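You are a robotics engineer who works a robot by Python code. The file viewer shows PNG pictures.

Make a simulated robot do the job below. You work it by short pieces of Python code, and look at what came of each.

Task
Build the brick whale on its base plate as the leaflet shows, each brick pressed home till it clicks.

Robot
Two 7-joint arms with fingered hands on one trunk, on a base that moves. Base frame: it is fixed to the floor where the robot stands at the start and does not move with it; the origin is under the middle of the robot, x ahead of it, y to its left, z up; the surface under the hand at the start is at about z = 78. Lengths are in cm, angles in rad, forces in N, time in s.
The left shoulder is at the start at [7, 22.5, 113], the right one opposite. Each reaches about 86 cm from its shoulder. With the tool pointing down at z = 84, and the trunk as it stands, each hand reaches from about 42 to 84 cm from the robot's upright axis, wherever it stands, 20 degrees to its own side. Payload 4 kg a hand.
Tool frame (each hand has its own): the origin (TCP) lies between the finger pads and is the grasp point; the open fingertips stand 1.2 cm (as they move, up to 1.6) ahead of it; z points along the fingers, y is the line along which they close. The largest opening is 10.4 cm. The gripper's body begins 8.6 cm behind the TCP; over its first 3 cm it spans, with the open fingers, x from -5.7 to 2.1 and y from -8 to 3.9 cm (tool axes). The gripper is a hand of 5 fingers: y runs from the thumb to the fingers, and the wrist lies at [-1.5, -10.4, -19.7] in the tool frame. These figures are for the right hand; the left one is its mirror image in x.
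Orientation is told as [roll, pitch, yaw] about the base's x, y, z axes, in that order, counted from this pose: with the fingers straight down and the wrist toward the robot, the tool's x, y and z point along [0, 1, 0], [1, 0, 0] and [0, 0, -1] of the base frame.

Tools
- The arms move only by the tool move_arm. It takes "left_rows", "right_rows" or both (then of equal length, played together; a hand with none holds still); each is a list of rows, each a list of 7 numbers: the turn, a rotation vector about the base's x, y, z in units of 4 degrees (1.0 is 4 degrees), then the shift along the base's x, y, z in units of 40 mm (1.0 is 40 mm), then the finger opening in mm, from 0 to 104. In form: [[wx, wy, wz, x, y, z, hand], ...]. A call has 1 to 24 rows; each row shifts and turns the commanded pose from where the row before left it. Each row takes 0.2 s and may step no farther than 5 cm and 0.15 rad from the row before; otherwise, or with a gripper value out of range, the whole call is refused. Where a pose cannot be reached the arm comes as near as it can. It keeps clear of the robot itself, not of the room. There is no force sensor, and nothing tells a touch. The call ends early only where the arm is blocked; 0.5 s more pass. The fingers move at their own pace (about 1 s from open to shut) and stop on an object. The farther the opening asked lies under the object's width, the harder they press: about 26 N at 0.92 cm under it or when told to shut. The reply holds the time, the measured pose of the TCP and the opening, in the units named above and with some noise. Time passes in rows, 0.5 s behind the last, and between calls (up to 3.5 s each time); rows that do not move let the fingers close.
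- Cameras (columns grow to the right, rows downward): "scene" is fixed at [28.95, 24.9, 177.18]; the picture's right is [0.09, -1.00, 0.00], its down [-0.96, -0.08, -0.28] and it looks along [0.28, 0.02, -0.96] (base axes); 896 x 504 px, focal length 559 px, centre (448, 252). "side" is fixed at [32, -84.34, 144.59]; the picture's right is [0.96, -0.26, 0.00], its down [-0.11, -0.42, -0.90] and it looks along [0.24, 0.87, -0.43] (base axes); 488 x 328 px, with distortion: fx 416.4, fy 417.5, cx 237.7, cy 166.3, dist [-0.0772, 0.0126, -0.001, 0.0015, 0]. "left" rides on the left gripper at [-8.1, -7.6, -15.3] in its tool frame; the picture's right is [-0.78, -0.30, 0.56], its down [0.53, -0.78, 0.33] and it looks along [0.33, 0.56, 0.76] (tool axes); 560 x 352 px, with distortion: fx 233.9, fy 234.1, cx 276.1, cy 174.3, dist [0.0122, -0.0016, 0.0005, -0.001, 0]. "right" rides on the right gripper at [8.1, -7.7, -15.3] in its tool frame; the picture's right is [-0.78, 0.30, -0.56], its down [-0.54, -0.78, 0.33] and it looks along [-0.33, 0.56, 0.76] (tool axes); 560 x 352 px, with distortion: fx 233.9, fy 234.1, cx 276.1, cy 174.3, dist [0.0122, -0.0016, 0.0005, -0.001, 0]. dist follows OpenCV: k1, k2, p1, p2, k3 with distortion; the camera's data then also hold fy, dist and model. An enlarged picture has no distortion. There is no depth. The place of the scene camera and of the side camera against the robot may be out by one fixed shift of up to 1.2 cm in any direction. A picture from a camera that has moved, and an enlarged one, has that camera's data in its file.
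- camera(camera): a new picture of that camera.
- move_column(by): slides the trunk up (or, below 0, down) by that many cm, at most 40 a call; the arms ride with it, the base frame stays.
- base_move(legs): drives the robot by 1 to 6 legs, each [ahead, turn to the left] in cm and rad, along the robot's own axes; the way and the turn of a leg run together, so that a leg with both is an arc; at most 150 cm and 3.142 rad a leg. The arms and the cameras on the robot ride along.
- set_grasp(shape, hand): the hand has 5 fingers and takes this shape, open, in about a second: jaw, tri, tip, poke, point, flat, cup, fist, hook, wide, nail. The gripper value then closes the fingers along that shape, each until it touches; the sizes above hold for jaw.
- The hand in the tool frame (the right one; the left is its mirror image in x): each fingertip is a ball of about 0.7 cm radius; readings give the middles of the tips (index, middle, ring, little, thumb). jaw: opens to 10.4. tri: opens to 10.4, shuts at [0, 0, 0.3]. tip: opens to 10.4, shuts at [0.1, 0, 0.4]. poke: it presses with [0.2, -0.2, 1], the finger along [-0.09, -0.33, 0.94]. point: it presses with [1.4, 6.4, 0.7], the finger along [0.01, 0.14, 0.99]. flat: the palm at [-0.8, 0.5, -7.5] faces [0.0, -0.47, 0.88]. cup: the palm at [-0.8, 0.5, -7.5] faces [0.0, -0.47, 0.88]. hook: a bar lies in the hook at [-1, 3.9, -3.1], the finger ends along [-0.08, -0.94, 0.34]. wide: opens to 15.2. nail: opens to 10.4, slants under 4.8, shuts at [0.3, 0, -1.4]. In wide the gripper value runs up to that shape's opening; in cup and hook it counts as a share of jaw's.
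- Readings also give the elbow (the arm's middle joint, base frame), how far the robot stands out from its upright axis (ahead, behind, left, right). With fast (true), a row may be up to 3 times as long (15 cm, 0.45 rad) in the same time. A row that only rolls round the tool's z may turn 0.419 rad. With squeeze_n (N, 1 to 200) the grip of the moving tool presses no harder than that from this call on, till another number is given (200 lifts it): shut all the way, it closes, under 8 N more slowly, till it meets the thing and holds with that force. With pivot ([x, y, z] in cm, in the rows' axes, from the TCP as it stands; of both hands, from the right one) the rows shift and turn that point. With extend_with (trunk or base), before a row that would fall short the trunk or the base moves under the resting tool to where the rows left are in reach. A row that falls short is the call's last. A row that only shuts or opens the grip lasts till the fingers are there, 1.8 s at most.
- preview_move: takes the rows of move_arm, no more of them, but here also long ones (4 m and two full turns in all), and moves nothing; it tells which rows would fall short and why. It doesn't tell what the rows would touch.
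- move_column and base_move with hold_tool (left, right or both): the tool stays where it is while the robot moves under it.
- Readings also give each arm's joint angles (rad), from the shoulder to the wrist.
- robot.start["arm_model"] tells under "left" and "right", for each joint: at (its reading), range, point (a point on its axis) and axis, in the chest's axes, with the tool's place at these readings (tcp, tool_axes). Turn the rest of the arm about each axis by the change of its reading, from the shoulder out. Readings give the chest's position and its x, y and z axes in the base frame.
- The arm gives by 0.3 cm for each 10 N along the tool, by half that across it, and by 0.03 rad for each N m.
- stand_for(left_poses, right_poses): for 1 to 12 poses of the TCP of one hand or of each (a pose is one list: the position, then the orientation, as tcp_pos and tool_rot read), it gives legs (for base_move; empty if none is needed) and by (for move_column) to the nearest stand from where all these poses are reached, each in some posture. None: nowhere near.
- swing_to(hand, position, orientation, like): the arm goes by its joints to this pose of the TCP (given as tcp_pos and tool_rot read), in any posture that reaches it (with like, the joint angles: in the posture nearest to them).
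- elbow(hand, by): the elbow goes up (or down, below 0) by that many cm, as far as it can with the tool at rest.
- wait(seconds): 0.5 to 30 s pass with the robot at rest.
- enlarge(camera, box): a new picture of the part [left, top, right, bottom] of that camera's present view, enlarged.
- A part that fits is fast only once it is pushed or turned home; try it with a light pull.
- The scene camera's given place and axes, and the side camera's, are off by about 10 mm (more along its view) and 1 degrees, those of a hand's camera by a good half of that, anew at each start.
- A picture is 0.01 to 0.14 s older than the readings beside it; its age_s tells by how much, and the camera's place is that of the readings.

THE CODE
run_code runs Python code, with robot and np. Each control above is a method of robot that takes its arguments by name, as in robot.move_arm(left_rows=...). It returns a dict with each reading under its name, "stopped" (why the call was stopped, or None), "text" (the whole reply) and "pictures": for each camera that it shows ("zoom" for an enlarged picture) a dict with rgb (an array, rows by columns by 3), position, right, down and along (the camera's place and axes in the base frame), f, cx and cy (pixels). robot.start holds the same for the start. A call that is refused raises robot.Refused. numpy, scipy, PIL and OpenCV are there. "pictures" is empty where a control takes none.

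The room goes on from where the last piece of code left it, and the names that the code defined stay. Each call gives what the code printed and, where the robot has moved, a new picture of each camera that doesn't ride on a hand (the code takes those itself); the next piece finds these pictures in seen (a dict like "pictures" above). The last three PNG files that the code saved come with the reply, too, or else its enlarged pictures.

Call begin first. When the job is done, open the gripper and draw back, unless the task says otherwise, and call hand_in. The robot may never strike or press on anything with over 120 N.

Request:
begin()

```text
The code runs in /workdir/runs/start0.
clock: 0.0
left_tcp_pos: [42.41, 47.14, 110.05]
left_tool_rot: [0.001, 0.0, -0.001]
left_width: 10.35
left_shape: jaw
left_fingertips: [[-0.62, 5.79, 0.33], [1.11, 5.92, 0.38], [2.8, 5.98, 0.05], [4.31, 5.68, -1.88], [-0.01, -5.93, 0.2]]
left_joint angles: [0.15, 1.431, 0.543, 1.932, 1.473, -1.655, 0.286]
left_elbow: [9.28, 55.59, 109.72]
right_tcp_pos: [60.98, -0.98, 108.72]
right_tool_rot: [-0.001, 0.0, -0.001]
right_width: 10.35
right_shape: jaw
right_fingertips: [[0.66, 5.85, 0.32], [-1.15, 5.93, 0.36], [-2.84, 5.94, -0.04], [-4.32, 5.75, -1.93], [0.0, -5.96, 0.17]]
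right_joint angles: [1.826, 0.291, -1.449, 1.461, -1.943, 1.534, -1.99]
right_elbow: [38.02, -30.32, 121.33]
trunk travel left (down, up): [-62.5, 31.5]
robot x, y, heading: [0.03, 0.55, 0.002]
stands out: [68.7, 27.0, 61.8, 36.8]
chest position: [0.05, 0.09, 112.93]
chest axes: [[1.0, 0.0, -0.0002], [0.0, 1.0, -0.0002], [0.0002, 0.0002, 1.0]]
at 0 s; pictures: scene, side
```

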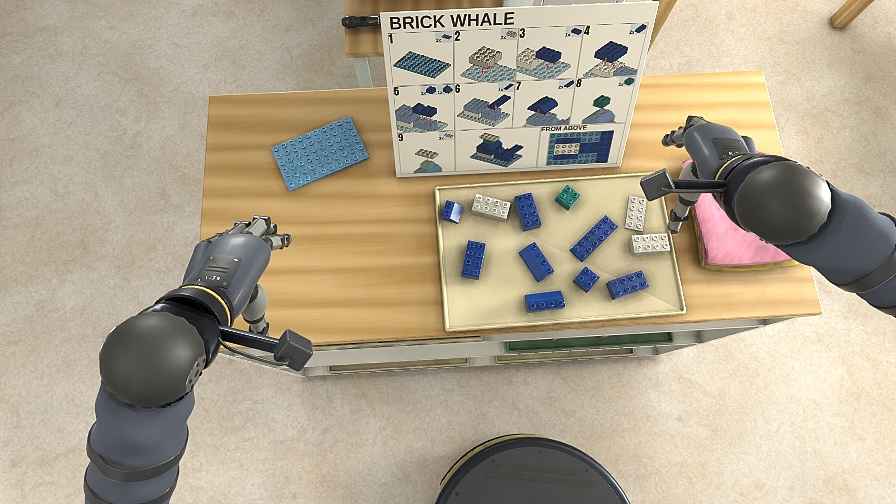

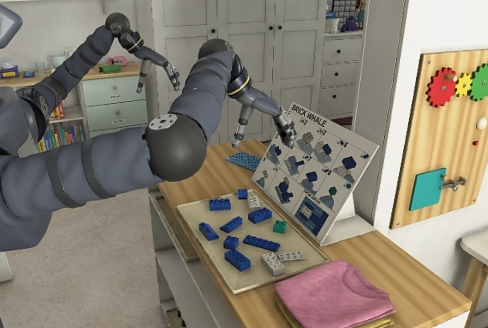

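```python
from PIL import Image
import cv2
def save(p,name):
    Image.fromarray(np.asarray(p['rgb']).astype(np.uint8)).save(name)
r=robot.enlarge(camera='scene',box=[375,0,665,180])
print(r['text'])
z=r['pictures']['zoom']; print(z['rgb'].shape,{k:v for k,v in z.items() if k!='rgb'})
save(z,'a.png')
r=robot.enlarge(camera='scene',box=[425,165,695,335]); save(r['pictures']['zoom'],'b.png')
r=robot.enlarge(camera='scene',box=[255,105,385,200]); save(r['pictures']['zoom'],'c.png')
print(robot.start.keys())
print(robot.start['arm_model'])
```

```text
2.80 times; it has an f, cx and cy of its own
(504, 896, 3) {'position': array([ 28.95,  24.9 , 177.18]), 'right': array([ 0.0859, -0.9963,  0.    ]), 'down': array([-0.9552, -0.0824, -0.2841]), 'along': array([ 0.2831,  0.0244, -0.9588]), 'f': 1564.3, 'cx': 246.4, 'cy': 705.6, 'age_s': 0.1}
dict_keys(['stopped', 'text', 'clock', 'left_tcp_pos', 'left_tool_rot', 'left_width', 'left_shape', 'left_fingertips', 'left_joint angles', 'left_elbow', 'right_tcp_pos', 'right_tool_rot', 'right_width', 'right_shape', 'right_fingertips', 'right_joint angles', 'right_elbow', 'trunk travel left (down, up)', 'robot x, y, heading', 'stands out', 'chest position', 'chest axes', 'pictures', 'arm_model'])
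{'left': {'at': [0.1508, 1.43187, 0.54332, 1.93138, 1.47236, -1.65457, 0.28641], 'range': [[-1.15192, 2.96706], [-0.40143, 2.56563], [-2.56563, 2.56563], [0.03491, 2.51327], [-2.86234, 2.86234], [-2.00713, 2.00713], [-3.00197, 3.00197]], 'point': [[6.98, 15.48, 0.01], [6.98, 22.48, 0.01], [7.19, 32.28, -1.34], [9.21, 55.3, -3.23], [16.86, 54.41, 3.33], [31.88, 48.45, 16.87], [35.19, 48.45, 12.48]], 'axis': [[0.0, -1.0, -0.0002], [0.9886, 0.0, 0.1504], [-0.0208, -0.9904, 0.1367], [0.6385, -0.1184, -0.7604], [-0.7125, 0.2825, -0.6423], [-0.2267, -0.9589, -0.1704], [-0.6021, 0.0005, 0.7984]], 'slides': [False, False, False, False, False, False, False], 'tcp': [42.33, 46.94, -2.85], 'tool_axes': [[0.0012, 1.0, 0.0003], [1.0, -0.0012, 0.0003], [0.0003, 0.0003, -1.0]]}, 'right': {'at': [1.82509, 0.2913, -1.44845, 1.46014, -1.94325, 1.53432, -1.98933], 'range': [[-1.15192, 2.96706], [-0.40143, 2.56563], [-2.56563, 2.56563], [0.03491, 2.51327], [-2.86234, 2.86234], [-2.00713, 2.00713], [-3.00197, 3.00197]], 'point': [[6.98, -15.52, 0.0], [6.98, -22.52, 0.0], [16.16, -25.37, 2.39], [38.06, -30.1, 8.34], [43.28, -21.82, 10.91], [50.58, -2.57, 15.46], [53.89, -2.57, 11.07]], 'axis': [[0.0, -1.0, -0.0002], [0.2517, 0.0002, -0.9678], [0.927, -0.2873, 0.2411], [-0.2838, -0.1171, 0.9517], [0.3461, 0.9131, 0.2155], [-0.7296, 0.4064, -0.55], [0.602, 0.0002, -0.7985]], 'slides': [False, False, False, False, False, False, False], 'tcp': [61.03, -1.07, -4.26], 'tool_axes': [[-0.0001, 1.0, 0.0002], [1.0, 0.0001, 0.0003], [0.0003, 0.0002, -1.0]]}}
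at 0 s; pictures: a.png, b.png, c.png
```

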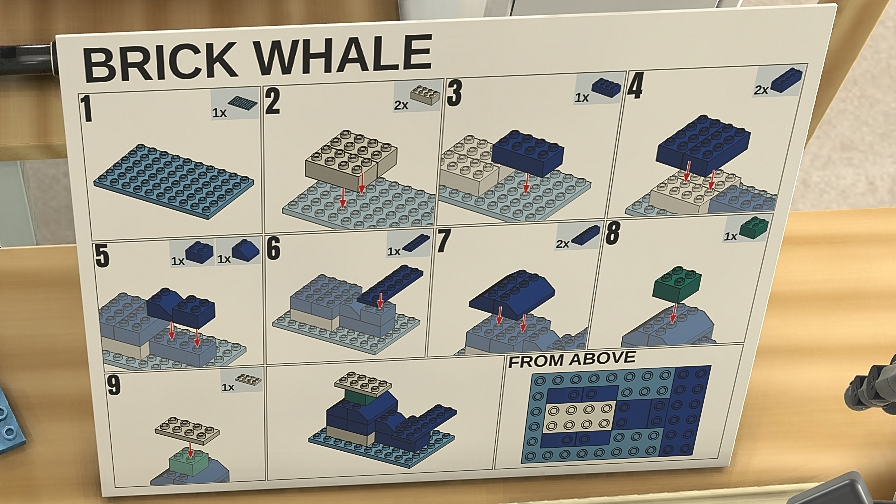

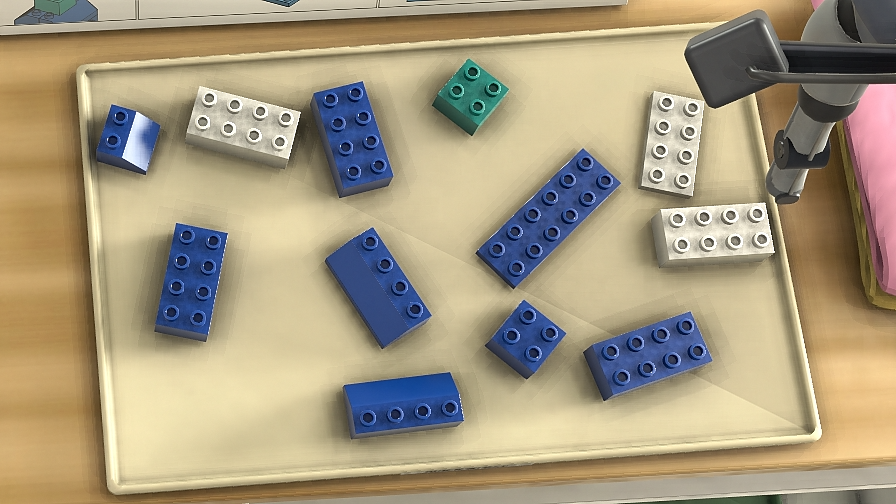

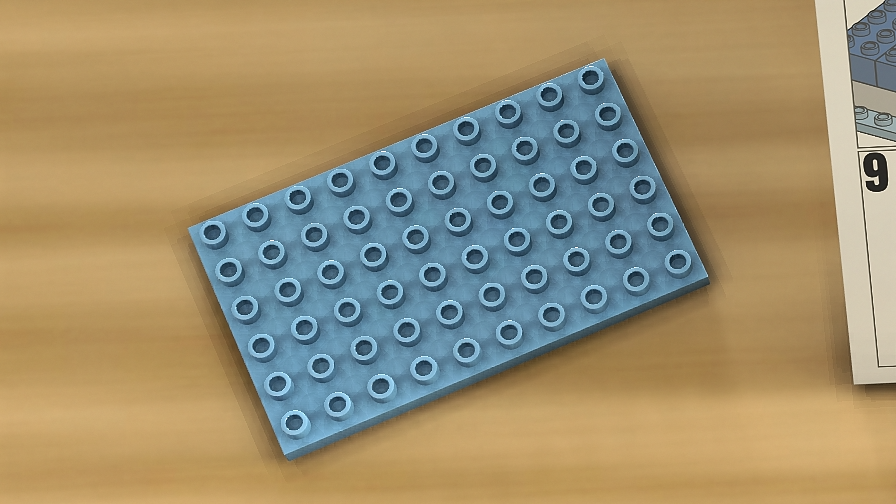

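```python
def zoom(cam,box,name=None):
    r=robot.enlarge(camera=cam,box=[int(b) for b in box]); z=r['pictures']['zoom']
    if name: save(z,name)
    return z
zoom('scene',[450,24,586,84],'a.png');
zoom('scene',[530,18,656,84],'b.png');
zoom('scene',[388,78,524,136],'c.png');
```

```text
at 0 s; pictures: a.png, b.png, c.png
```

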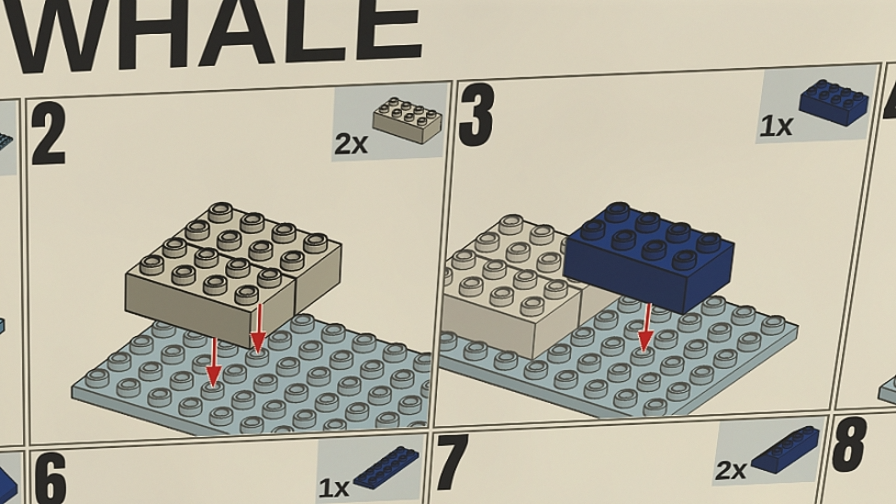

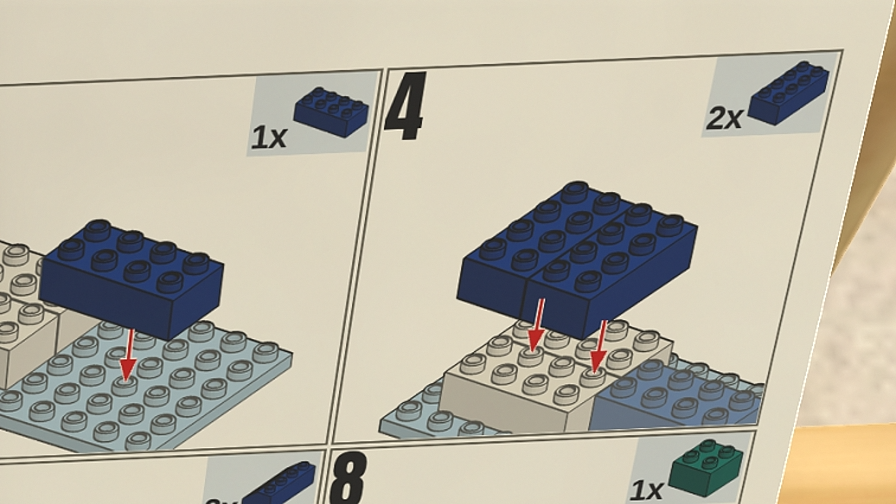

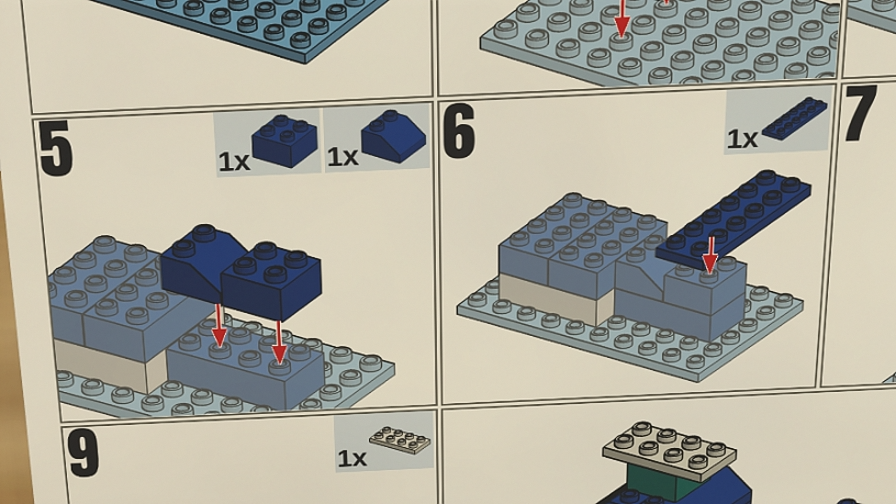

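```python
zoom('scene',[515,70,645,130],'a.png');
zoom('scene',[392,124,542,178],'b.png');
zoom('scene',[525,120,630,172],'c.png');
```

```text
at 0 s; pictures: a.png, b.png, c.png
```

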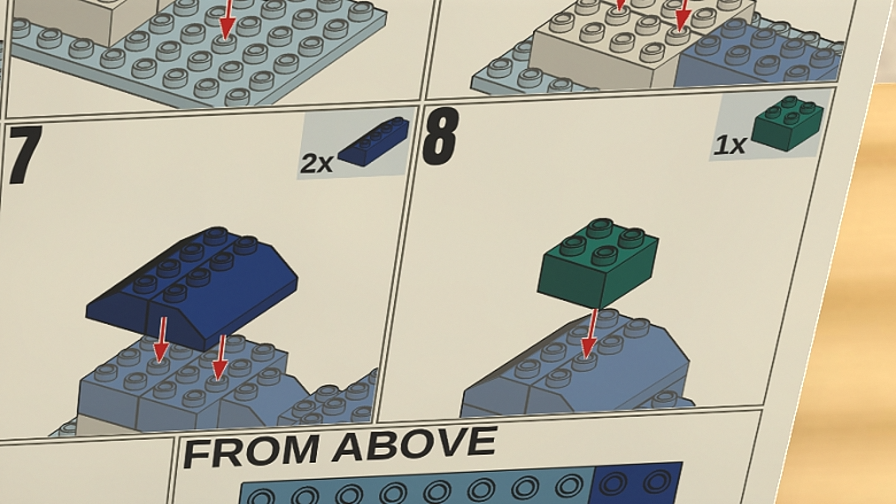

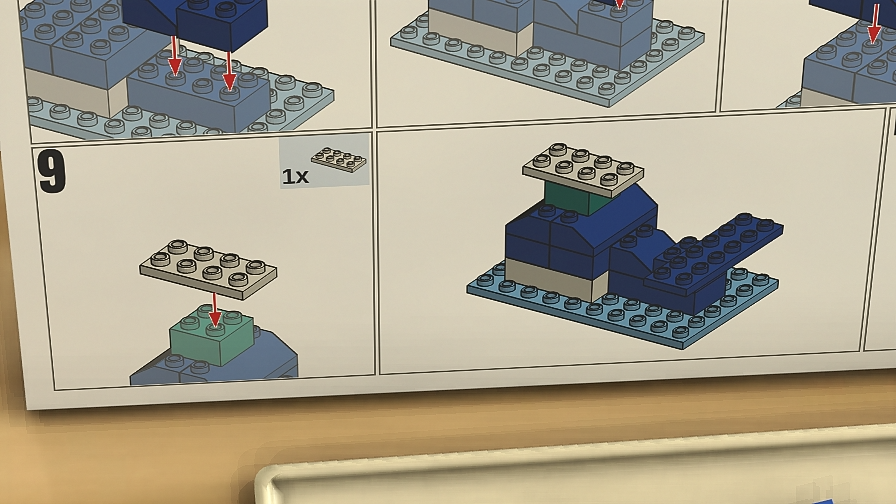

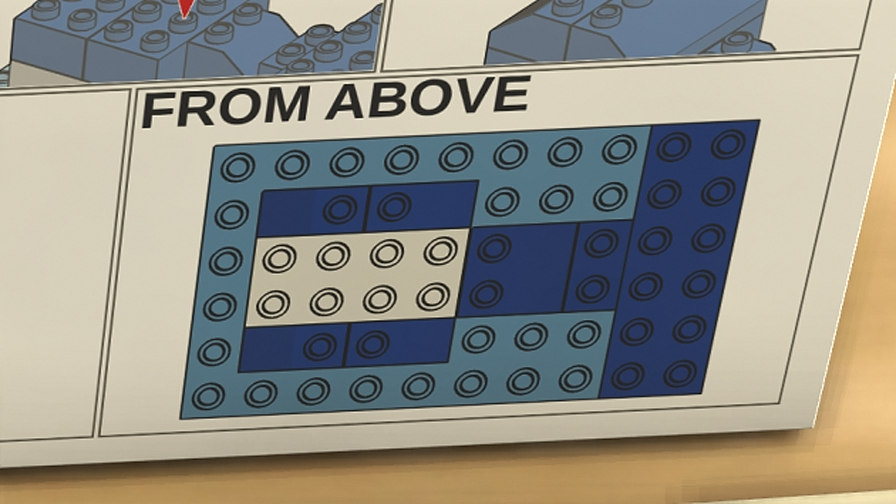

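```python
import datetime
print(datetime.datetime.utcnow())
def ray(p,u,v):
    d=p['along']+p['right']*(u-p['cx'])/p['f']+p['down']*(v-p['cy'])/p['f']; return d/np.linalg.norm(d)
def onz(p,u,v,z):
    d=ray(p,u,v); return p['position']+d*(z-p['position'][2])/d[2]
S=robot.start['pictures']['scene']
for n,(u,v,z) in dict(plate=(320,153,79),tl=(209,96,78),bl=(200,345,78),br=(821,314,78),tr=(764,71,78),leafBL=(397,177,78),leafBR=(623,166,78),trayTL=(435,186,79),trayBL=(446,331,79),trayBR=(686,313,79),trayTR=(660,173,79)).items():
    print(n,onz(S,u,v,z).round(1))
z=zoom('scene',[255,105,385,200])
P=[onz(z,u,v,79.4) for u,v in [(212,233),(591,78),(678,261),(294,423)]]
print(np.round(P,2),[np.linalg.norm(P[i]-P[(i+1)%4]) for i in range(4)])
for sh in ['tri','tip','nail']:
    r=robot.set_grasp(shape=sh,hand='left'); print(sh,r['left_width'],r['left_fingertips'])
    for w in [64,32]:
        r=robot.move_arm(left_rows=[[0,0,0,0,0,0,w]]); print('  ',w,r['left_width'],r['left_fingertips'])
print(r['text'])
r=robot.camera(camera='left'); print(r['text']); p=r['pictures']['left']; print({k:v for k,v in p.items() if k!='rgb'}); save(p,'a.png')
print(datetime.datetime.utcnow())
```

```text
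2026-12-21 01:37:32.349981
plate [75.7 53.8 79. ]
tl [86.8 78.3 78. ]
bl [37.4 69.5 78. ]
br [ 52.4 -40.2  78. ]
tr [102.3 -33.7  78. ]
leafBL [72.4 38.5 78. ]
leafBR [78.5 -4.9 78. ]
trayTL [70.8 31.  79. ]
trayBL [43.5 26.5 79. ]
trayBR [ 50.3 -15.7  79. ]
trayTR [ 77.1 -11.7  79. ]
[[75.64 62.36 79.4 ]
 [83.11 49.48 79.4 ]
 [75.99 45.31 79.4 ]
 [68.5  58.15 79.4 ]] [np.float64(14.882292242410069), np.float64(8.247898376170882), np.float64(14.857392526409711), np.float64(8.293356492123568)]
tri 10.21 [[-0.79, 5.78, 0.25], [0.92, 5.86, 0.32], [2.5, -0.73, -4.99], [3.57, -0.95, -5.59], [-0.01, -5.93, 0.2]]
   64 6.38 [[-0.92, 3.89, 0.37], [0.89, 3.89, 0.37], [2.45, -0.69, -5.53], [3.55, -0.76, -6.16], [-0.01, -3.94, 0.25]]
   32 3.06 [[-0.89, 2.26, 0.45], [0.89, 2.34, 0.41], [2.45, -0.69, -5.53], [3.59, -0.86, -6.2], [-0.01, -2.34, 0.23]]
tip 9.82 [[0.03, 5.91, 0.2], [0.89, -0.23, -4.41], [2.45, -0.69, -5.53], [3.6, -0.74, -6.23], [-0.02, -5.88, 0.22]]
   64 6.67 [[0.02, 3.88, 0.34], [0.92, -0.39, -4.7], [2.45, -0.69, -5.53], [3.62, -0.73, -6.05], [0.0, -4.09, 0.27]]
   32 2.74 [[-0.01, 2.07, 0.38], [0.92, -0.39, -4.7], [2.45, -0.69, -5.53], [3.64, -0.75, -6.16], [-0.02, -2.19, 0.36]]
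nail 9.14 [[-0.07, 5.82, 0.2], [0.92, -0.39, -4.7], [2.45, -0.69, -5.53], [3.64, -0.75, -6.16], [0.08, -5.95, 0.15]]
   64 6.35 [[-0.04, 3.91, -0.23], [0.92, -0.39, -4.7], [2.45, -0.69, -5.53], [3.67, -0.81, -6.19], [0.13, -4.08, -0.21]]
   32 3.22 [[-0.26, 2.27, -1.44], [0.92, -0.39, -4.7], [2.45, -0.69, -5.53], [3.57, -0.85, -6.26], [-0.15, -2.4, -1.51]]
clock: 11.0
left_tcp_pos: [42.41, 47.13, 110.05]
left_tool_rot: [0.001, 0.0, -0.001]
left_width: 3.22
left_shape: nail
left_fingertips: [[-0.26, 2.27, -1.44], [0.92, -0.39, -4.7], [2.45, -0.69, -5.53], [3.57, -0.85, -6.26], [-0.15, -2.4, -1.51]]
left_joint angles: [0.15, 1.431, 0.543, 1.932, 1.473, -1.655, 0.286]
left_elbow: [9.22, 55.09, 109.78]
right_tcp_pos: [60.97, -0.98, 108.73]
right_tool_rot: [-0.001, 0.0, -0.001]
right_width: 10.35
right_shape: jaw
right_fingertips: [[0.66, 5.85, 0.32], [-1.15, 5.93, 0.36], [-2.84, 5.94, -0.04], [-4.32, 5.75, -1.93], [0.0, -5.96, 0.17]]
right_joint angles: [1.826, 0.291, -1.449, 1.461, -1.943, 1.534, -1.99]
right_elbow: [38.02, -30.32, 121.33]
left joints allow a turn about the tool's z of: [2.793, -3.142]
trunk travel left (down, up): [-62.5, 31.5]
robot x, y, heading: [0.03, 0.55, 0.002]
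stands out: [68.7, 27.0, 61.8, 36.8]
chest position: [0.05, 0.09, 112.93]
chest axes: [[1.0, 0.0, -0.0002], [0.0, 1.0, -0.0002], [0.0002, 0.0002, 1.0]]
taken
{'position': array([ 34.7 ,  38.85, 125.44]), 'right': array([-0.2979, -0.7757, -0.5563]), 'down': array([-0.7764,  0.536 , -0.3316]), 'along': array([ 0.5555,  0.3331, -0.7619]), 'f': 233.9, 'cx': 276.1, 'cy': 174.3, 'fy': 234.1, 'dist': array([ 0.0122, -0.0016,  0.0005, -0.001 ,  0.    ]), 'model': 'radial', 'age_s': 0.021}
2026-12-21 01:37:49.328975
at 11 s; pictures: scene, side, a.png
```

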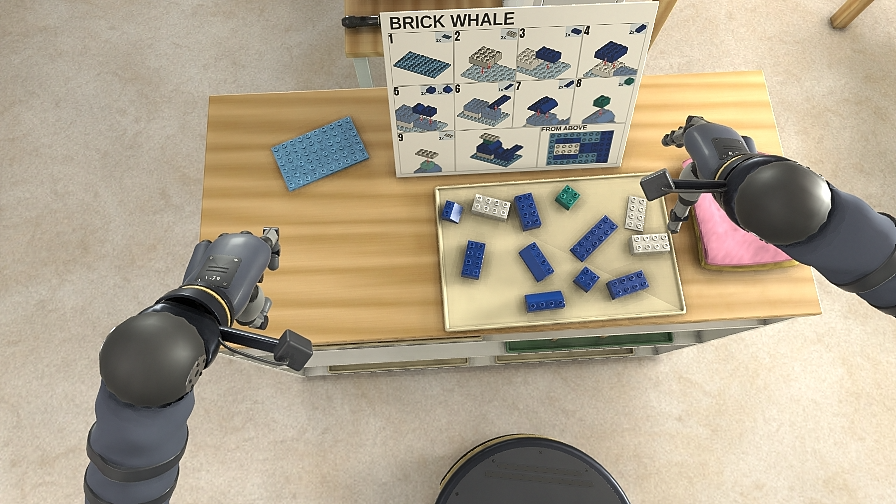

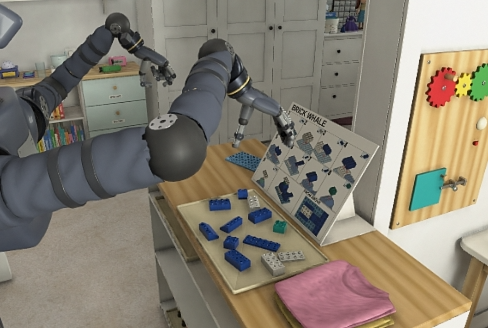

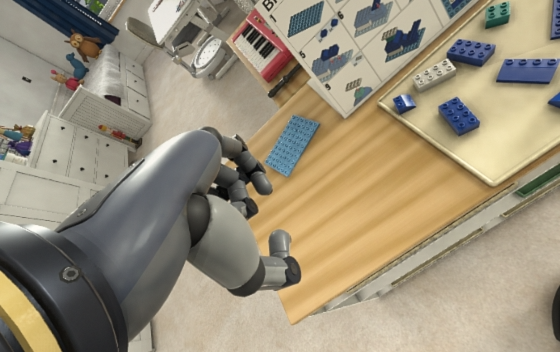

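```python
from scipy.spatial.transform import Rotation as Rot
from scipy.optimize import least_squares
np.set_printoptions(precision=3,suppress=True,linewidth=150)
R0=np.array([[0,1,0],[1,0,0],[0,0,-1.]]).T
def Rrpy(rpy): return Rot.from_euler('xyz',rpy).as_matrix()@R0
def rpyR(R): return Rot.from_matrix(R@R0.T).as_euler('xyz')
AM=robot.start['arm_model']
def fk(h,q):
    m=AM[h]; R=np.eye(3); t=np.zeros(3); pts=[]
    for i in range(7):
        a=np.array(m['axis'][i]); p=np.array(m['point'][i]); pts.append(R@p+t)
        Ri=Rot.from_rotvec(a/np.linalg.norm(a)*(q[i]-m['at'][i])).as_matrix()
        t=R@(p-Ri@p)+t; R=R@Ri
    return R@np.array(m['tcp'])+t, R@np.array(m['tool_axes']).T, pts
def ik(h,pos,R,base,q0=None):
    bx,by,bh,bz=base; Rb=Rot.from_euler('z',bh).as_matrix()
    p=Rb.T@(np.array(pos)-[bx,by,bz]); Rl=Rb.T@R
    rg=np.array(AM[h]['range']); q0=np.array(AM[h]['at'] if q0 is None else q0)
    def f(q):
        a,b,_=fk(h,q); return np.r_[a-p,20*Rot.from_matrix(b@Rl.T).as_rotvec(),0.02*(q-q0)]
    s=least_squares(f,np.clip(q0,rg[:,0]+.06,rg[:,1]-.06),bounds=(rg[:,0]+.05,rg[:,1]-.05),max_nfev=60)
    return s.x,np.linalg.norm(s.fun[:6])
tests={'plate26':([76,54,81],0.52),'plate-64':([76,54,81],-1.05),'plateHi':([76,54,100],0.52),'whiteR':([62,-10,81],0.1),'whiteR2':([62,-10,81],-1.45),'wplate':([68,-7,80],-1.5),'green':([70,5,81],-.7),'slope':([49,10,81],-1.4),'slopeb':([49,10,81],0.15),'b':([55,22,81],0),'b2':([53,-5,81],0.4)}
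for base in [(14,14,0.13,113),(14,14,0.13,105),(14,8,0.0,105),(14,20,0.0,105)]:
    print(base)
    for n,(p,y) in tests.items():
        q,e=ik('left',p,Rrpy([0,0,y]),base); print('  ',n,q.round(2),round(e,2))
for i in range(4):
    r=robot.wait(seconds=0.5); p=robot.camera(camera='left')['pictures']['left']
    print(r['left_tcp_pos'],r['left_tool_rot'],r['robot x, y, heading'],r['chest position'],p['position'],p['along'])
```

```text
(14, 14, 0.13, 113)
   plate26 [ 0.76  0.56 -0.56  1.41  0.36 -1.38  0.76] 0.0
   plate-64 [ 1.09  0.56 -0.72  0.7   1.49 -1.39 -1.28] 0.0
   plateHi [ 1.28  0.73 -0.89  1.46  0.75 -1.62  0.85] 0.0
   whiteR [ 1.13 -0.35 -1.57  1.29  0.48 -1.46  1.6 ] 4.29
   whiteR2 [ 1.14 -0.35 -1.36  0.95  1.27 -1.   -0.4 ] 0.0
   wplate [ 1.28 -0.35 -1.57  0.7   1.73 -0.88 -0.73] 0.66
   green [ 0.99 -0.02 -1.17  1.34  0.68 -1.17  0.36] 0.0
   slope [ 0.58  0.21 -0.98  2.04  0.86 -1.48 -0.23] 0.0
   slopeb [ 1.11  0.01 -1.69  2.07  0.5  -1.96  1.92] 0.0
   b [ 0.72  0.43 -1.19  2.21  0.26 -1.76  1.18] 0.0
   b2 [ 1.   -0.35 -1.57  1.52  0.41 -1.9   1.92] 2.9
(14, 14, 0.13, 105)
   plate26 [ 0.93  0.63 -0.64  1.48  0.49 -1.52  0.78] 0.0
   plate-64 [ 1.17  0.59 -0.65  0.81  1.44 -1.52 -1.15] 0.0
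   plateHi [ 1.3   0.53 -0.53  1.38  0.51 -1.86  0.61] 0.0
   whiteR [ 1.4  -0.35 -1.57  1.35  0.75 -1.49  1.66] 4.35
   whiteR2 [ 1.26 -0.35 -1.28  1.04  1.3  -1.12 -0.31] 0.0
   wplate [ 1.45 -0.35 -1.57  0.75  1.84 -0.98 -0.66] 0.06
   green [ 1.22  0.02 -1.24  1.41  0.87 -1.23  0.47] 0.0
   slope [ 0.91  0.26 -1.08  2.11  1.08 -1.45  0.02] 0.0
   slopeb [ 1.42 -0.03 -1.63  2.14  0.86 -1.96  2.07] 0.0
   b [ 0.95  0.4  -1.15  2.29  0.5  -1.92  1.26] 0.0
   b2 [ 1.37 -0.35 -1.57  1.6   0.82 -1.88  2.08] 3.47
(14, 8, 0.0, 105)
   plate26 [ 0.74  0.85 -0.39  1.51  0.56 -1.47  0.67] 0.0
   plate-64 [ 1.11  0.77 -0.45  0.73  1.39 -1.62 -1.29] 0.0
   plateHi [ 1.27  0.87 -0.55  1.41  0.7  -1.78  0.59] 0.0
   whiteR [ 1.28 -0.23 -1.42  1.45  0.6  -1.8   1.59] 0.0
   whiteR2 [ 1.19  0.01 -1.21  1.42  1.23 -1.2  -0.18] 0.0
   wplate [ 1.13 -0.03 -1.02  1.2   1.23 -1.29 -0.5 ] 0.0
   green [ 1.21  0.37 -1.24  1.68  0.93 -1.23  0.54] 0.0
   slope [ 0.75  0.54 -0.85  2.3   1.15 -1.5  -0.02] 0.0
   slopeb [ 1.47  0.27 -1.67  2.39  0.89 -1.96  2.18] 0.0
   b [ 0.78  0.73 -0.93  2.46  0.56 -1.88  1.21] 0.14
   b2 [ 1.51 -0.21 -1.66  1.75  1.02 -1.96  2.28] 0.0
(14, 20, 0.0, 105)
   plate26 [ 0.8   0.7  -0.54  1.67  0.44 -1.65  0.9 ] 0.0
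   plate-64 [ 1.1   0.87 -0.87  1.17  1.67 -1.34 -0.91] 0.0
   plateHi [ 1.27  0.68 -0.59  1.57  0.61 -1.96  0.8 ] 0.0
   whiteR [ 1.42 -0.35 -1.57  1.26  0.77 -1.47  1.71] 5.18
   whiteR2 [ 1.35 -0.35 -1.38  0.93  1.38 -1.03 -0.24] 0.0
   wplate [ 1.46 -0.35 -1.57  0.68  1.81 -0.94 -0.58] 0.15
   green [ 1.2   0.02 -1.22  1.4   0.8  -1.27  0.57] 0.0
   slope [ 0.96  0.24 -1.14  2.09  1.   -1.42  0.19] 0.0
   slopeb [ 1.47 -0.1  -1.65  2.03  0.94 -1.96  2.19] 0.0
   b [ 1.12  0.38 -1.33  2.27  0.6  -1.96  1.56] 0.0
   b2 [ 1.4  -0.35 -1.57  1.51  0.86 -1.84  2.14] 4.53
[42.41, 47.13, 110.05] [0.001, 0.0, -0.001] [0.03, 0.55, 0.002] [0.05, 0.09, 112.93] [ 34.7   38.85 125.44] [ 0.555  0.333 -0.762]
[42.41, 47.13, 110.05] [0.001, 0.0, -0.001] [0.03, 0.55, 0.002] [0.05, 0.09, 112.93] [ 34.7   38.85 125.44] [ 0.555  0.333 -0.762]
[42.41, 47.14, 110.05] [0.001, 0.0, -0.001] [0.03, 0.55, 0.002] [0.05, 0.09, 112.93] [ 34.7   38.85 125.44] [ 0.555  0.333 -0.762]
[42.41, 47.13, 110.05] [0.001, 0.0, -0.001] [0.03, 0.55, 0.002] [0.05, 0.09, 112.93] [ 34.7   38.85 125.44] [ 0.555  0.333 -0.762]
at 13 s; pictures: scene, side
```

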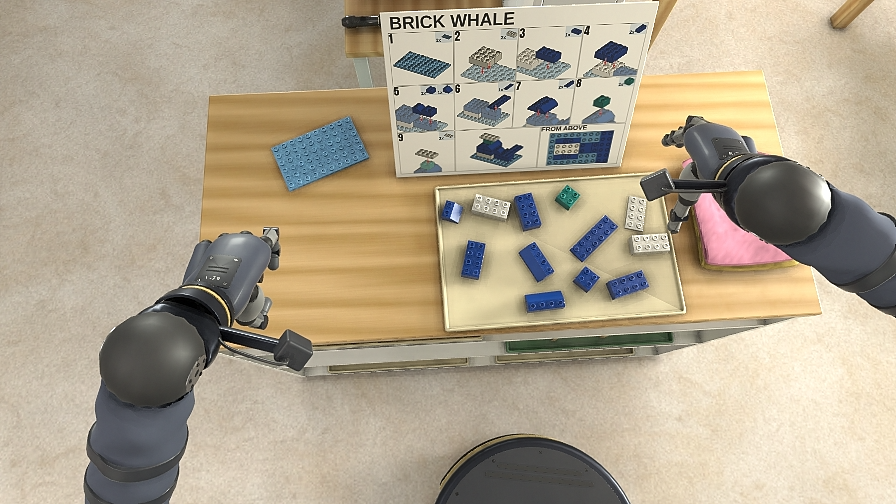

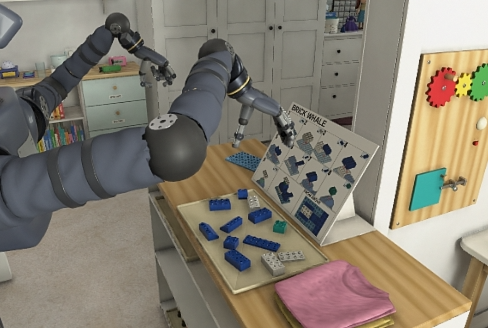

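```python
ST={'r':r}; CMD={}; W={'left':32,'right':104}
def meas(h,r=None):
    r=r or ST['r']; return np.array(r[h+'_tcp_pos'],float),Rrpy(r[h+'_tool_rot'])
def sync(h=None):
    for k in ([h] if h else ['left','right']): CMD[k]=meas(k)
sync()
def mkrows(h,pos=None,R=None,w=None,step=3.0,astep=0.12,n=None):
    p0,Ra=CMD[h]; pos=p0 if pos is None else np.array(pos,float); R=Ra if R is None else R
    w=W[h] if w is None else w
    d=pos-p0; rv=Rot.from_matrix(R@Ra.T).as_rotvec()
    if n is None: n=max(1,int(np.ceil(np.linalg.norm(d)/step-1e-9)),int(np.ceil(np.linalg.norm(rv)/astep-1e-9)))
    row=list(np.degrees(rv)/4/n)+list(d/4/n)+[float(w)]
    return [[float(x) for x in row] for _ in range(n)],pos,R,w
def brief(h,r=None):
    r=r or ST['r']; print(h,'tcp',r[h+'_tcp_pos'],'rot',r[h+'_tool_rot'],'w',r[h+'_width'],'| cmd',CMD[h][0].round(2),rpyR(CMD[h][1]).round(3),'q',np.round(r[h+'_joint angles'],2),'stop',r['stopped'])
def go(h,pos=None,R=None,w=None,step=3.0,astep=0.12,n=None,quiet=False,**kw):
    if R is not None and np.ndim(R)==0: R=Rrpy([0,0,R])
    rows,pos,R,w=mkrows(h,pos,R,w,step,astep,n)
    for i in range(0,len(rows),24):
        r=robot.move_arm(**{h+'_rows':rows[i:i+24]},**kw); ST['r']=r
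        if r['stopped']:
            print('STOPPED',r['stopped'],r['text'][:600]); sync(h); W[h]=w; brief(h); raise RuntimeError('stopped')
    CMD[h]=(pos,R); W[h]=w
    if not quiet: brief(h)
    return r
def rel(h,d,**kw): return go(h,CMD[h][0]+np.array(d,float),**kw)
def prev(h,pos=None,R=None):
    if R is not None and np.ndim(R)==0: R=Rrpy([0,0,R])
    rows,_,_,_=mkrows(h,pos,R,None,n=12)
    print(robot.preview_move(**{h+'_rows':rows})['text'])
prev('right',[45,-38,113],0)
```

```text
every row is in reach
right fingertips at the last pose, as now bent (base frame): [[50.9, -37.5, 112.7], [51.0, -39.2, 112.6], [51.0, -40.9, 113.0], [50.8, -42.4, 114.9], [39.2, -38.1, 112.8]]
at 13 s; pictures: scene, side
```

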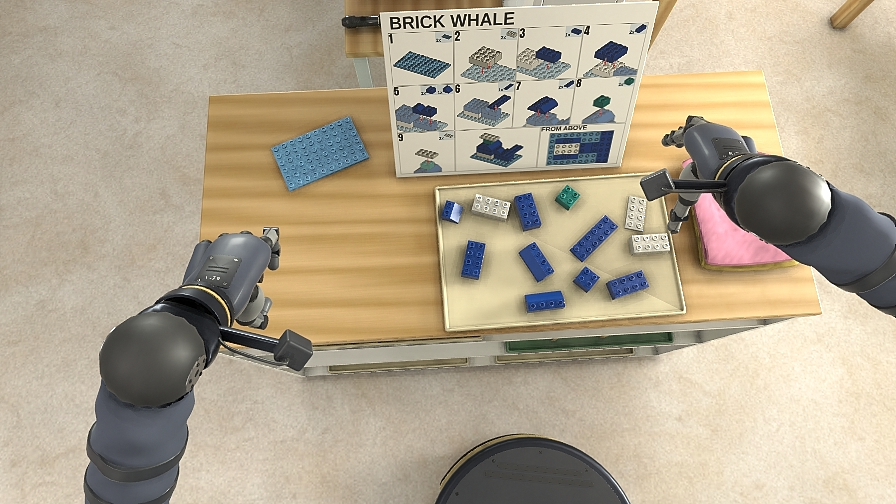

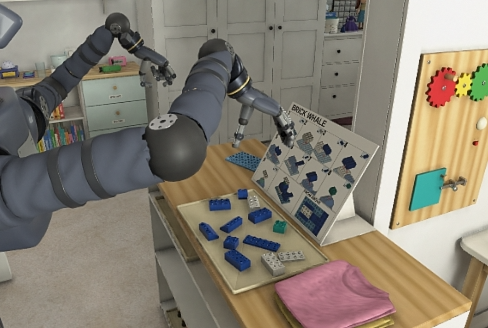

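```python
go('right',[45,-38,113],0)
ST['r']=robot.set_grasp(shape='tri',hand='left'); W['left']=104
zoom('scene',[290,290,740,504],'a.png')
p=robot.camera(camera='right')['pictures']['right']; save(p,'b.png')
S0=zoom('scene',[425,165,695,335],'tray0.png')
```

```text
right tcp [45.28, -37.59, 112.86] rot [-0.001, 0.0, 0.001] w 10.35 | cmd [ 45. -38. 113.] [0. 0. 0.] q [ 1.85  1.41 -1.2   2.01 -1.62  1.6  -2.55] stop None
at 19 s; pictures: scene, side, a.png, b.png, tray0.png
```

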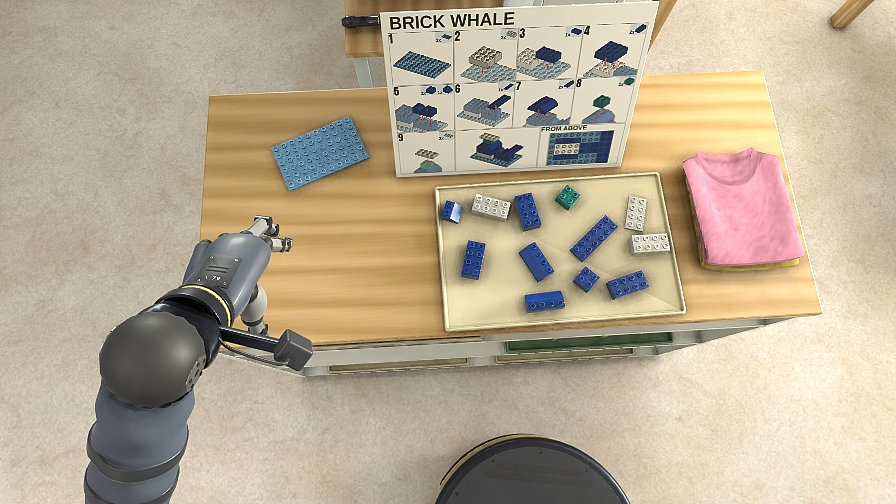

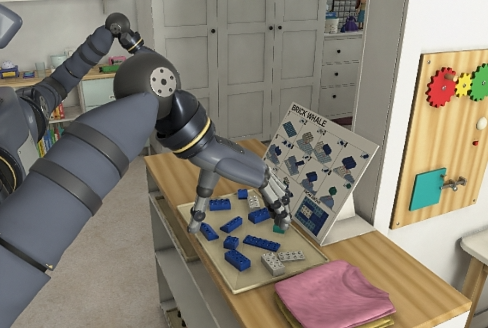

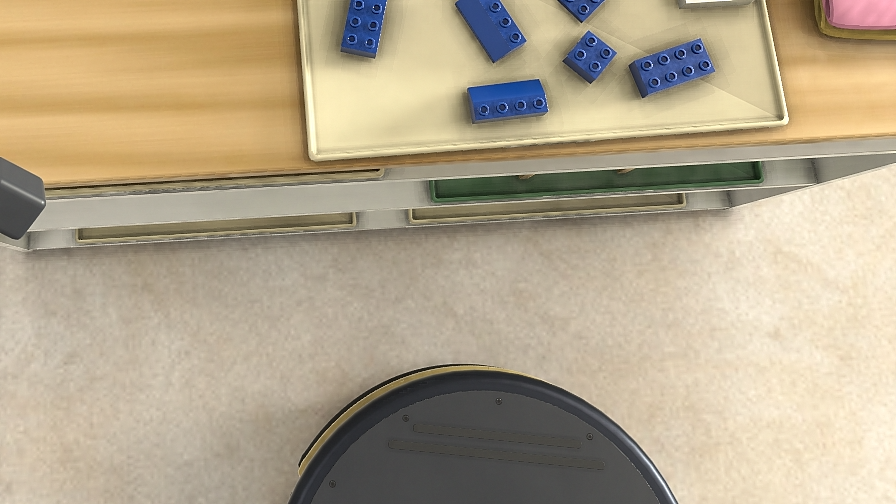

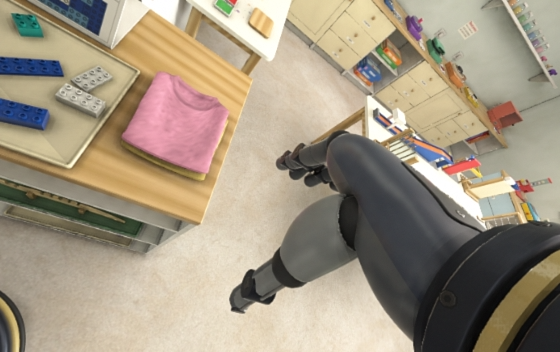

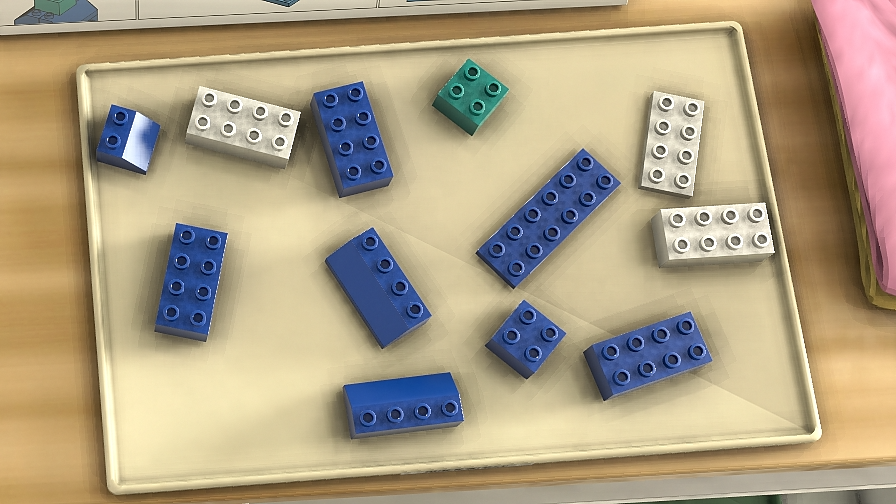

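```python
r=robot.base_move(legs=[[0,0.5],[15.8,0],[0,-0.5]]); ST['r']=r; print(r['text']); sync()
```

```text
clock: 25.2
left_tcp_pos: [56.66, 53.79, 110.06]
left_tool_rot: [0.001, -0.001, -0.01]
left_width: 9.7
left_shape: tri
left_fingertips: [[-0.78, 5.46, 0.4], [0.87, 5.81, 0.4], [2.45, -0.69, -5.53], [3.57, -0.85, -6.26], [0.03, -5.85, 0.13]]
left_joint angles: [0.152, 1.433, 0.541, 1.93, 1.473, -1.653, 0.286]
left_elbow: [23.47, 62.41, 109.74]
right_tcp_pos: [58.62, -30.92, 112.85]
right_tool_rot: [0.0, -0.001, -0.01]
right_width: 10.39
right_shape: jaw
right_fingertips: [[0.66, 5.85, 0.32], [-1.15, 5.93, 0.36], [-2.84, 5.94, -0.04], [-4.32, 5.75, -1.93], [0.0, -5.96, 0.17]]
right_joint angles: [1.85, 1.407, -1.203, 2.007, -1.621, 1.602, -2.553]
right_elbow: [27.12, -47.6, 115.68]
trunk travel left (down, up): [-62.5, 31.5]
robot x, y, heading: [13.69, 7.19, -0.008]
stands out: [52.8, 27.0, 61.8, 61.7]
chest position: [13.81, 7.26, 112.9]
chest axes: [[1.0, -0.01, -0.0001], [0.01, 1.0, 0.0003], [0.0001, -0.0003, 1.0]]
at 25 s; pictures: scene, side
```

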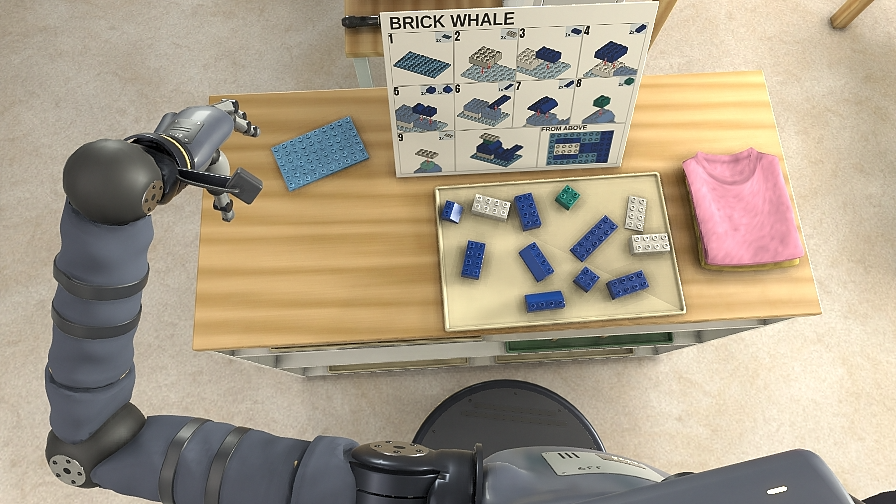

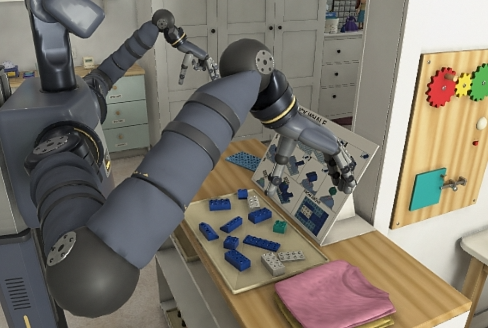

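```python
go('left',[73,53,94],0.52,w=50)
def cam(h,name=None):
    p=robot.camera(camera=h)['pictures'][h]
    if name: save(p,name)
    return p
p=cam('left','a.png'); print({k:v for k,v in p.items() if k!='rgb'})
def proj(p,X):
    X=np.atleast_2d(X)-p['position']; c=np.c_[X@p['right'],X@p['down'],X@p['along']]
    return np.c_[p['cx']+p['f']*c[:,0]/c[:,2],p['cy']+p['f']*c[:,1]/c[:,2]]
c=proj(p,[75,53.5,79.4])[0]; print(c)
z=zoom('left',[c[0]-96,c[1]-60,c[0]+96,c[1]+60],'b.png'); print(z['rgb'].shape,{k:v for k,v in z.items() if k!='rgb'})
```

```text
left tcp [72.73, 52.97, 93.86] rot [0.0, -0.002, 0.52] w 5.03 | cmd [73. 53. 94.] [0.   0.   0.52] q [-0.74  2.16  0.4   1.66  1.32 -0.8   1.25] stop None
{'position': array([ 70.1 ,  41.92, 109.22]), 'right': array([ 0.131, -0.821, -0.556]), 'down': array([-0.939,  0.078, -0.335]), 'along': array([ 0.318,  0.566, -0.761]), 'f': 233.9, 'cx': 276.1, 'cy': 174.3, 'fy': 234.1, 'dist': array([ 0.012, -0.002,  0.001, -0.001,  0.   ]), 'model': 'radial', 'age_s': 0.015}
[334.69  222.057]
(350, 560, 3) {'position': array([ 70.1 ,  41.92, 109.22]), 'right': array([ 0.131, -0.821, -0.556]), 'down': array([-0.939,  0.078, -0.335]), 'along': array([ 0.318,  0.566, -0.761]), 'f': 684.0, 'cx': 111.2, 'cy': 36.1, 'age_s': 0.015}
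at 30 s; pictures: scene, side, a.png, b.png
```

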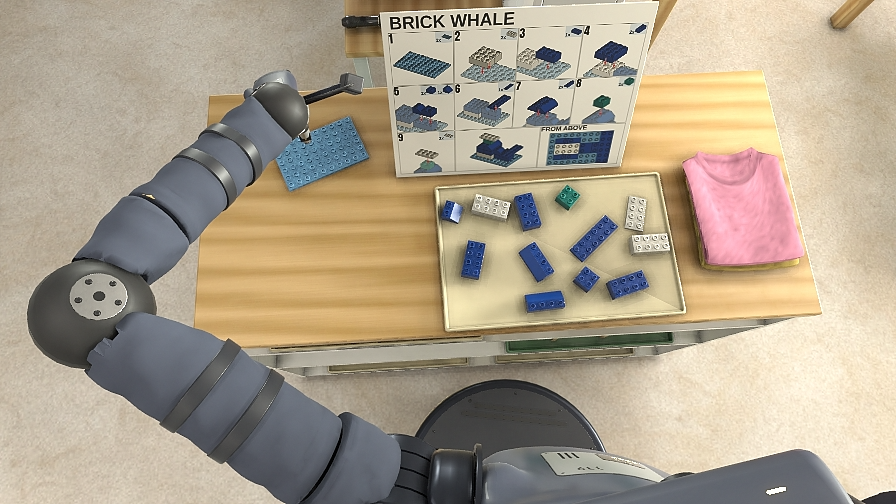

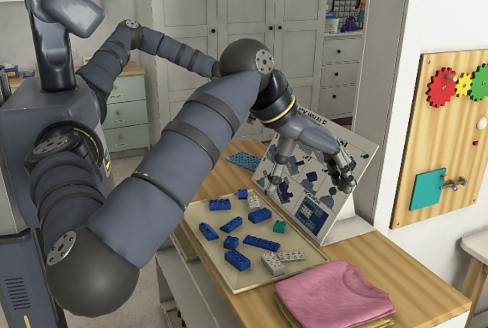

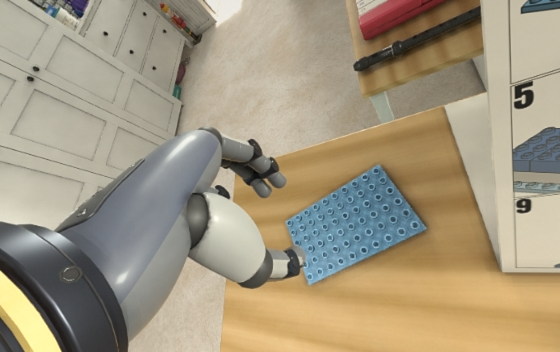

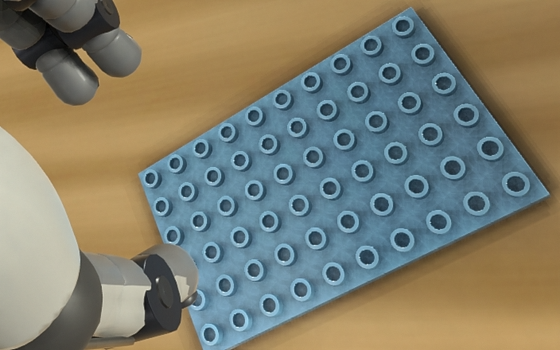

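```python
from scipy import ndimage as ndi
PIT=1.6
def T(R=np.eye(3),t=(0,0,0)):
    M=np.eye(4); M[:3,:3]=R; M[:3,3]=t; return M
def Tz(x,y,z,a=0): return T(Rot.from_euler('z',a).as_matrix(),[x,y,z])
def T6(v): return T(Rot.from_rotvec(v[3:]).as_matrix(),v[:3])
def v6(M): return np.r_[M[:3,3],Rot.from_matrix(M[:3,:3]).as_rotvec()]
inv=np.linalg.inv
def ap(M,X): return np.atleast_2d(X)@M[:3,:3].T+M[:3,3]
def camT(p):
    R=np.c_[p['right'],p['down'],p['along']]; U,_,Vt=np.linalg.svd(R); return T(U@Vt,p['position'])
def pj(p,Xc): return np.c_[p['cx']+p['f']*Xc[:,0]/Xc[:,2],p['cy']+p['f']*Xc[:,1]/Xc[:,2]]
def pnp(p,X,uv,M0):
    f=lambda v:(pj(p,ap(M0@T6(v),X))-uv).ravel()
    s=least_squares(f,np.zeros(6)); return M0@T6(s.x),np.sqrt(np.mean(s.fun**2))
def desc(M):
    e=Rot.from_matrix(M[:3,:3]).as_euler('xyz'); return 'xyz %s rpy(deg) %s'%(M[:3,3].round(3),np.degrees(e).round(2))
# plate frame: origin centre of the stud-top plane for now; x=u (toward robot's right), y=v (away), z up
X=np.array([[-4.5,2.5,0],[4.5,2.5,0],[4.5,-2.5,0],[-4.5,-2.5,0]])*PIT
uv=np.array([(151,178),(402,25),(516,183),(210,334)],float)
M,e=pnp(z,X,uv,inv(camT(z))@Tz(75,53.5,79.4,-1.05)); print(desc(camT(z)@M),e)
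def rectify(p,M,ext,s=60,zz=0):
    xs=np.arange(ext[0],ext[1],1/s); ys=np.arange(ext[3],ext[2],-1/s); gx,gy=np.meshgrid(xs,ys)
    q=pj(p,ap(M,np.c_[gx.ravel(),gy.ravel(),np.full(gx.size,zz)])).astype(np.float32)
    return cv2.remap(np.asarray(p['rgb']).astype(np.uint8),q[:,0].reshape(gx.shape),q[:,1].reshape(gx.shape),cv2.INTER_CUBIC)
go('left',[70,56,86],0.52,w=64)
p=cam('left','a.png')
Mw=camT(z)@M
c=proj(p,ap(Mw,[5.5,-2.5,0]))[0]; print(c)
z2=zoom('left',[c[0]-46,c[1]-29,c[0]+47,c[1]+29],'b.png'); print(z2['rgb'].shape,z2['f'],z2['cx'],z2['cy'])
Image.fromarray(rectify(z2,inv(camT(z2))@Mw,[2,9,-6,0],s=100)).save('c.png')
```

```text
xyz [74.968 52.704 78.622] rpy(deg) [ -0.13  -0.67 -59.42] 0.20556694356819932
left tcp [69.7, 56.13, 85.9] rot [0.0, -0.002, 0.52] w 6.2 | cmd [70. 56. 86.] [0.   0.   0.52] q [-0.84  2.05  0.33  1.69  1.08 -0.68  1.38] stop None
[417.838 170.14 ]
(350, 560, 3) 1415.1 -572.4 200.9
at 31 s; pictures: scene, side, a.png, b.png, c.png
```

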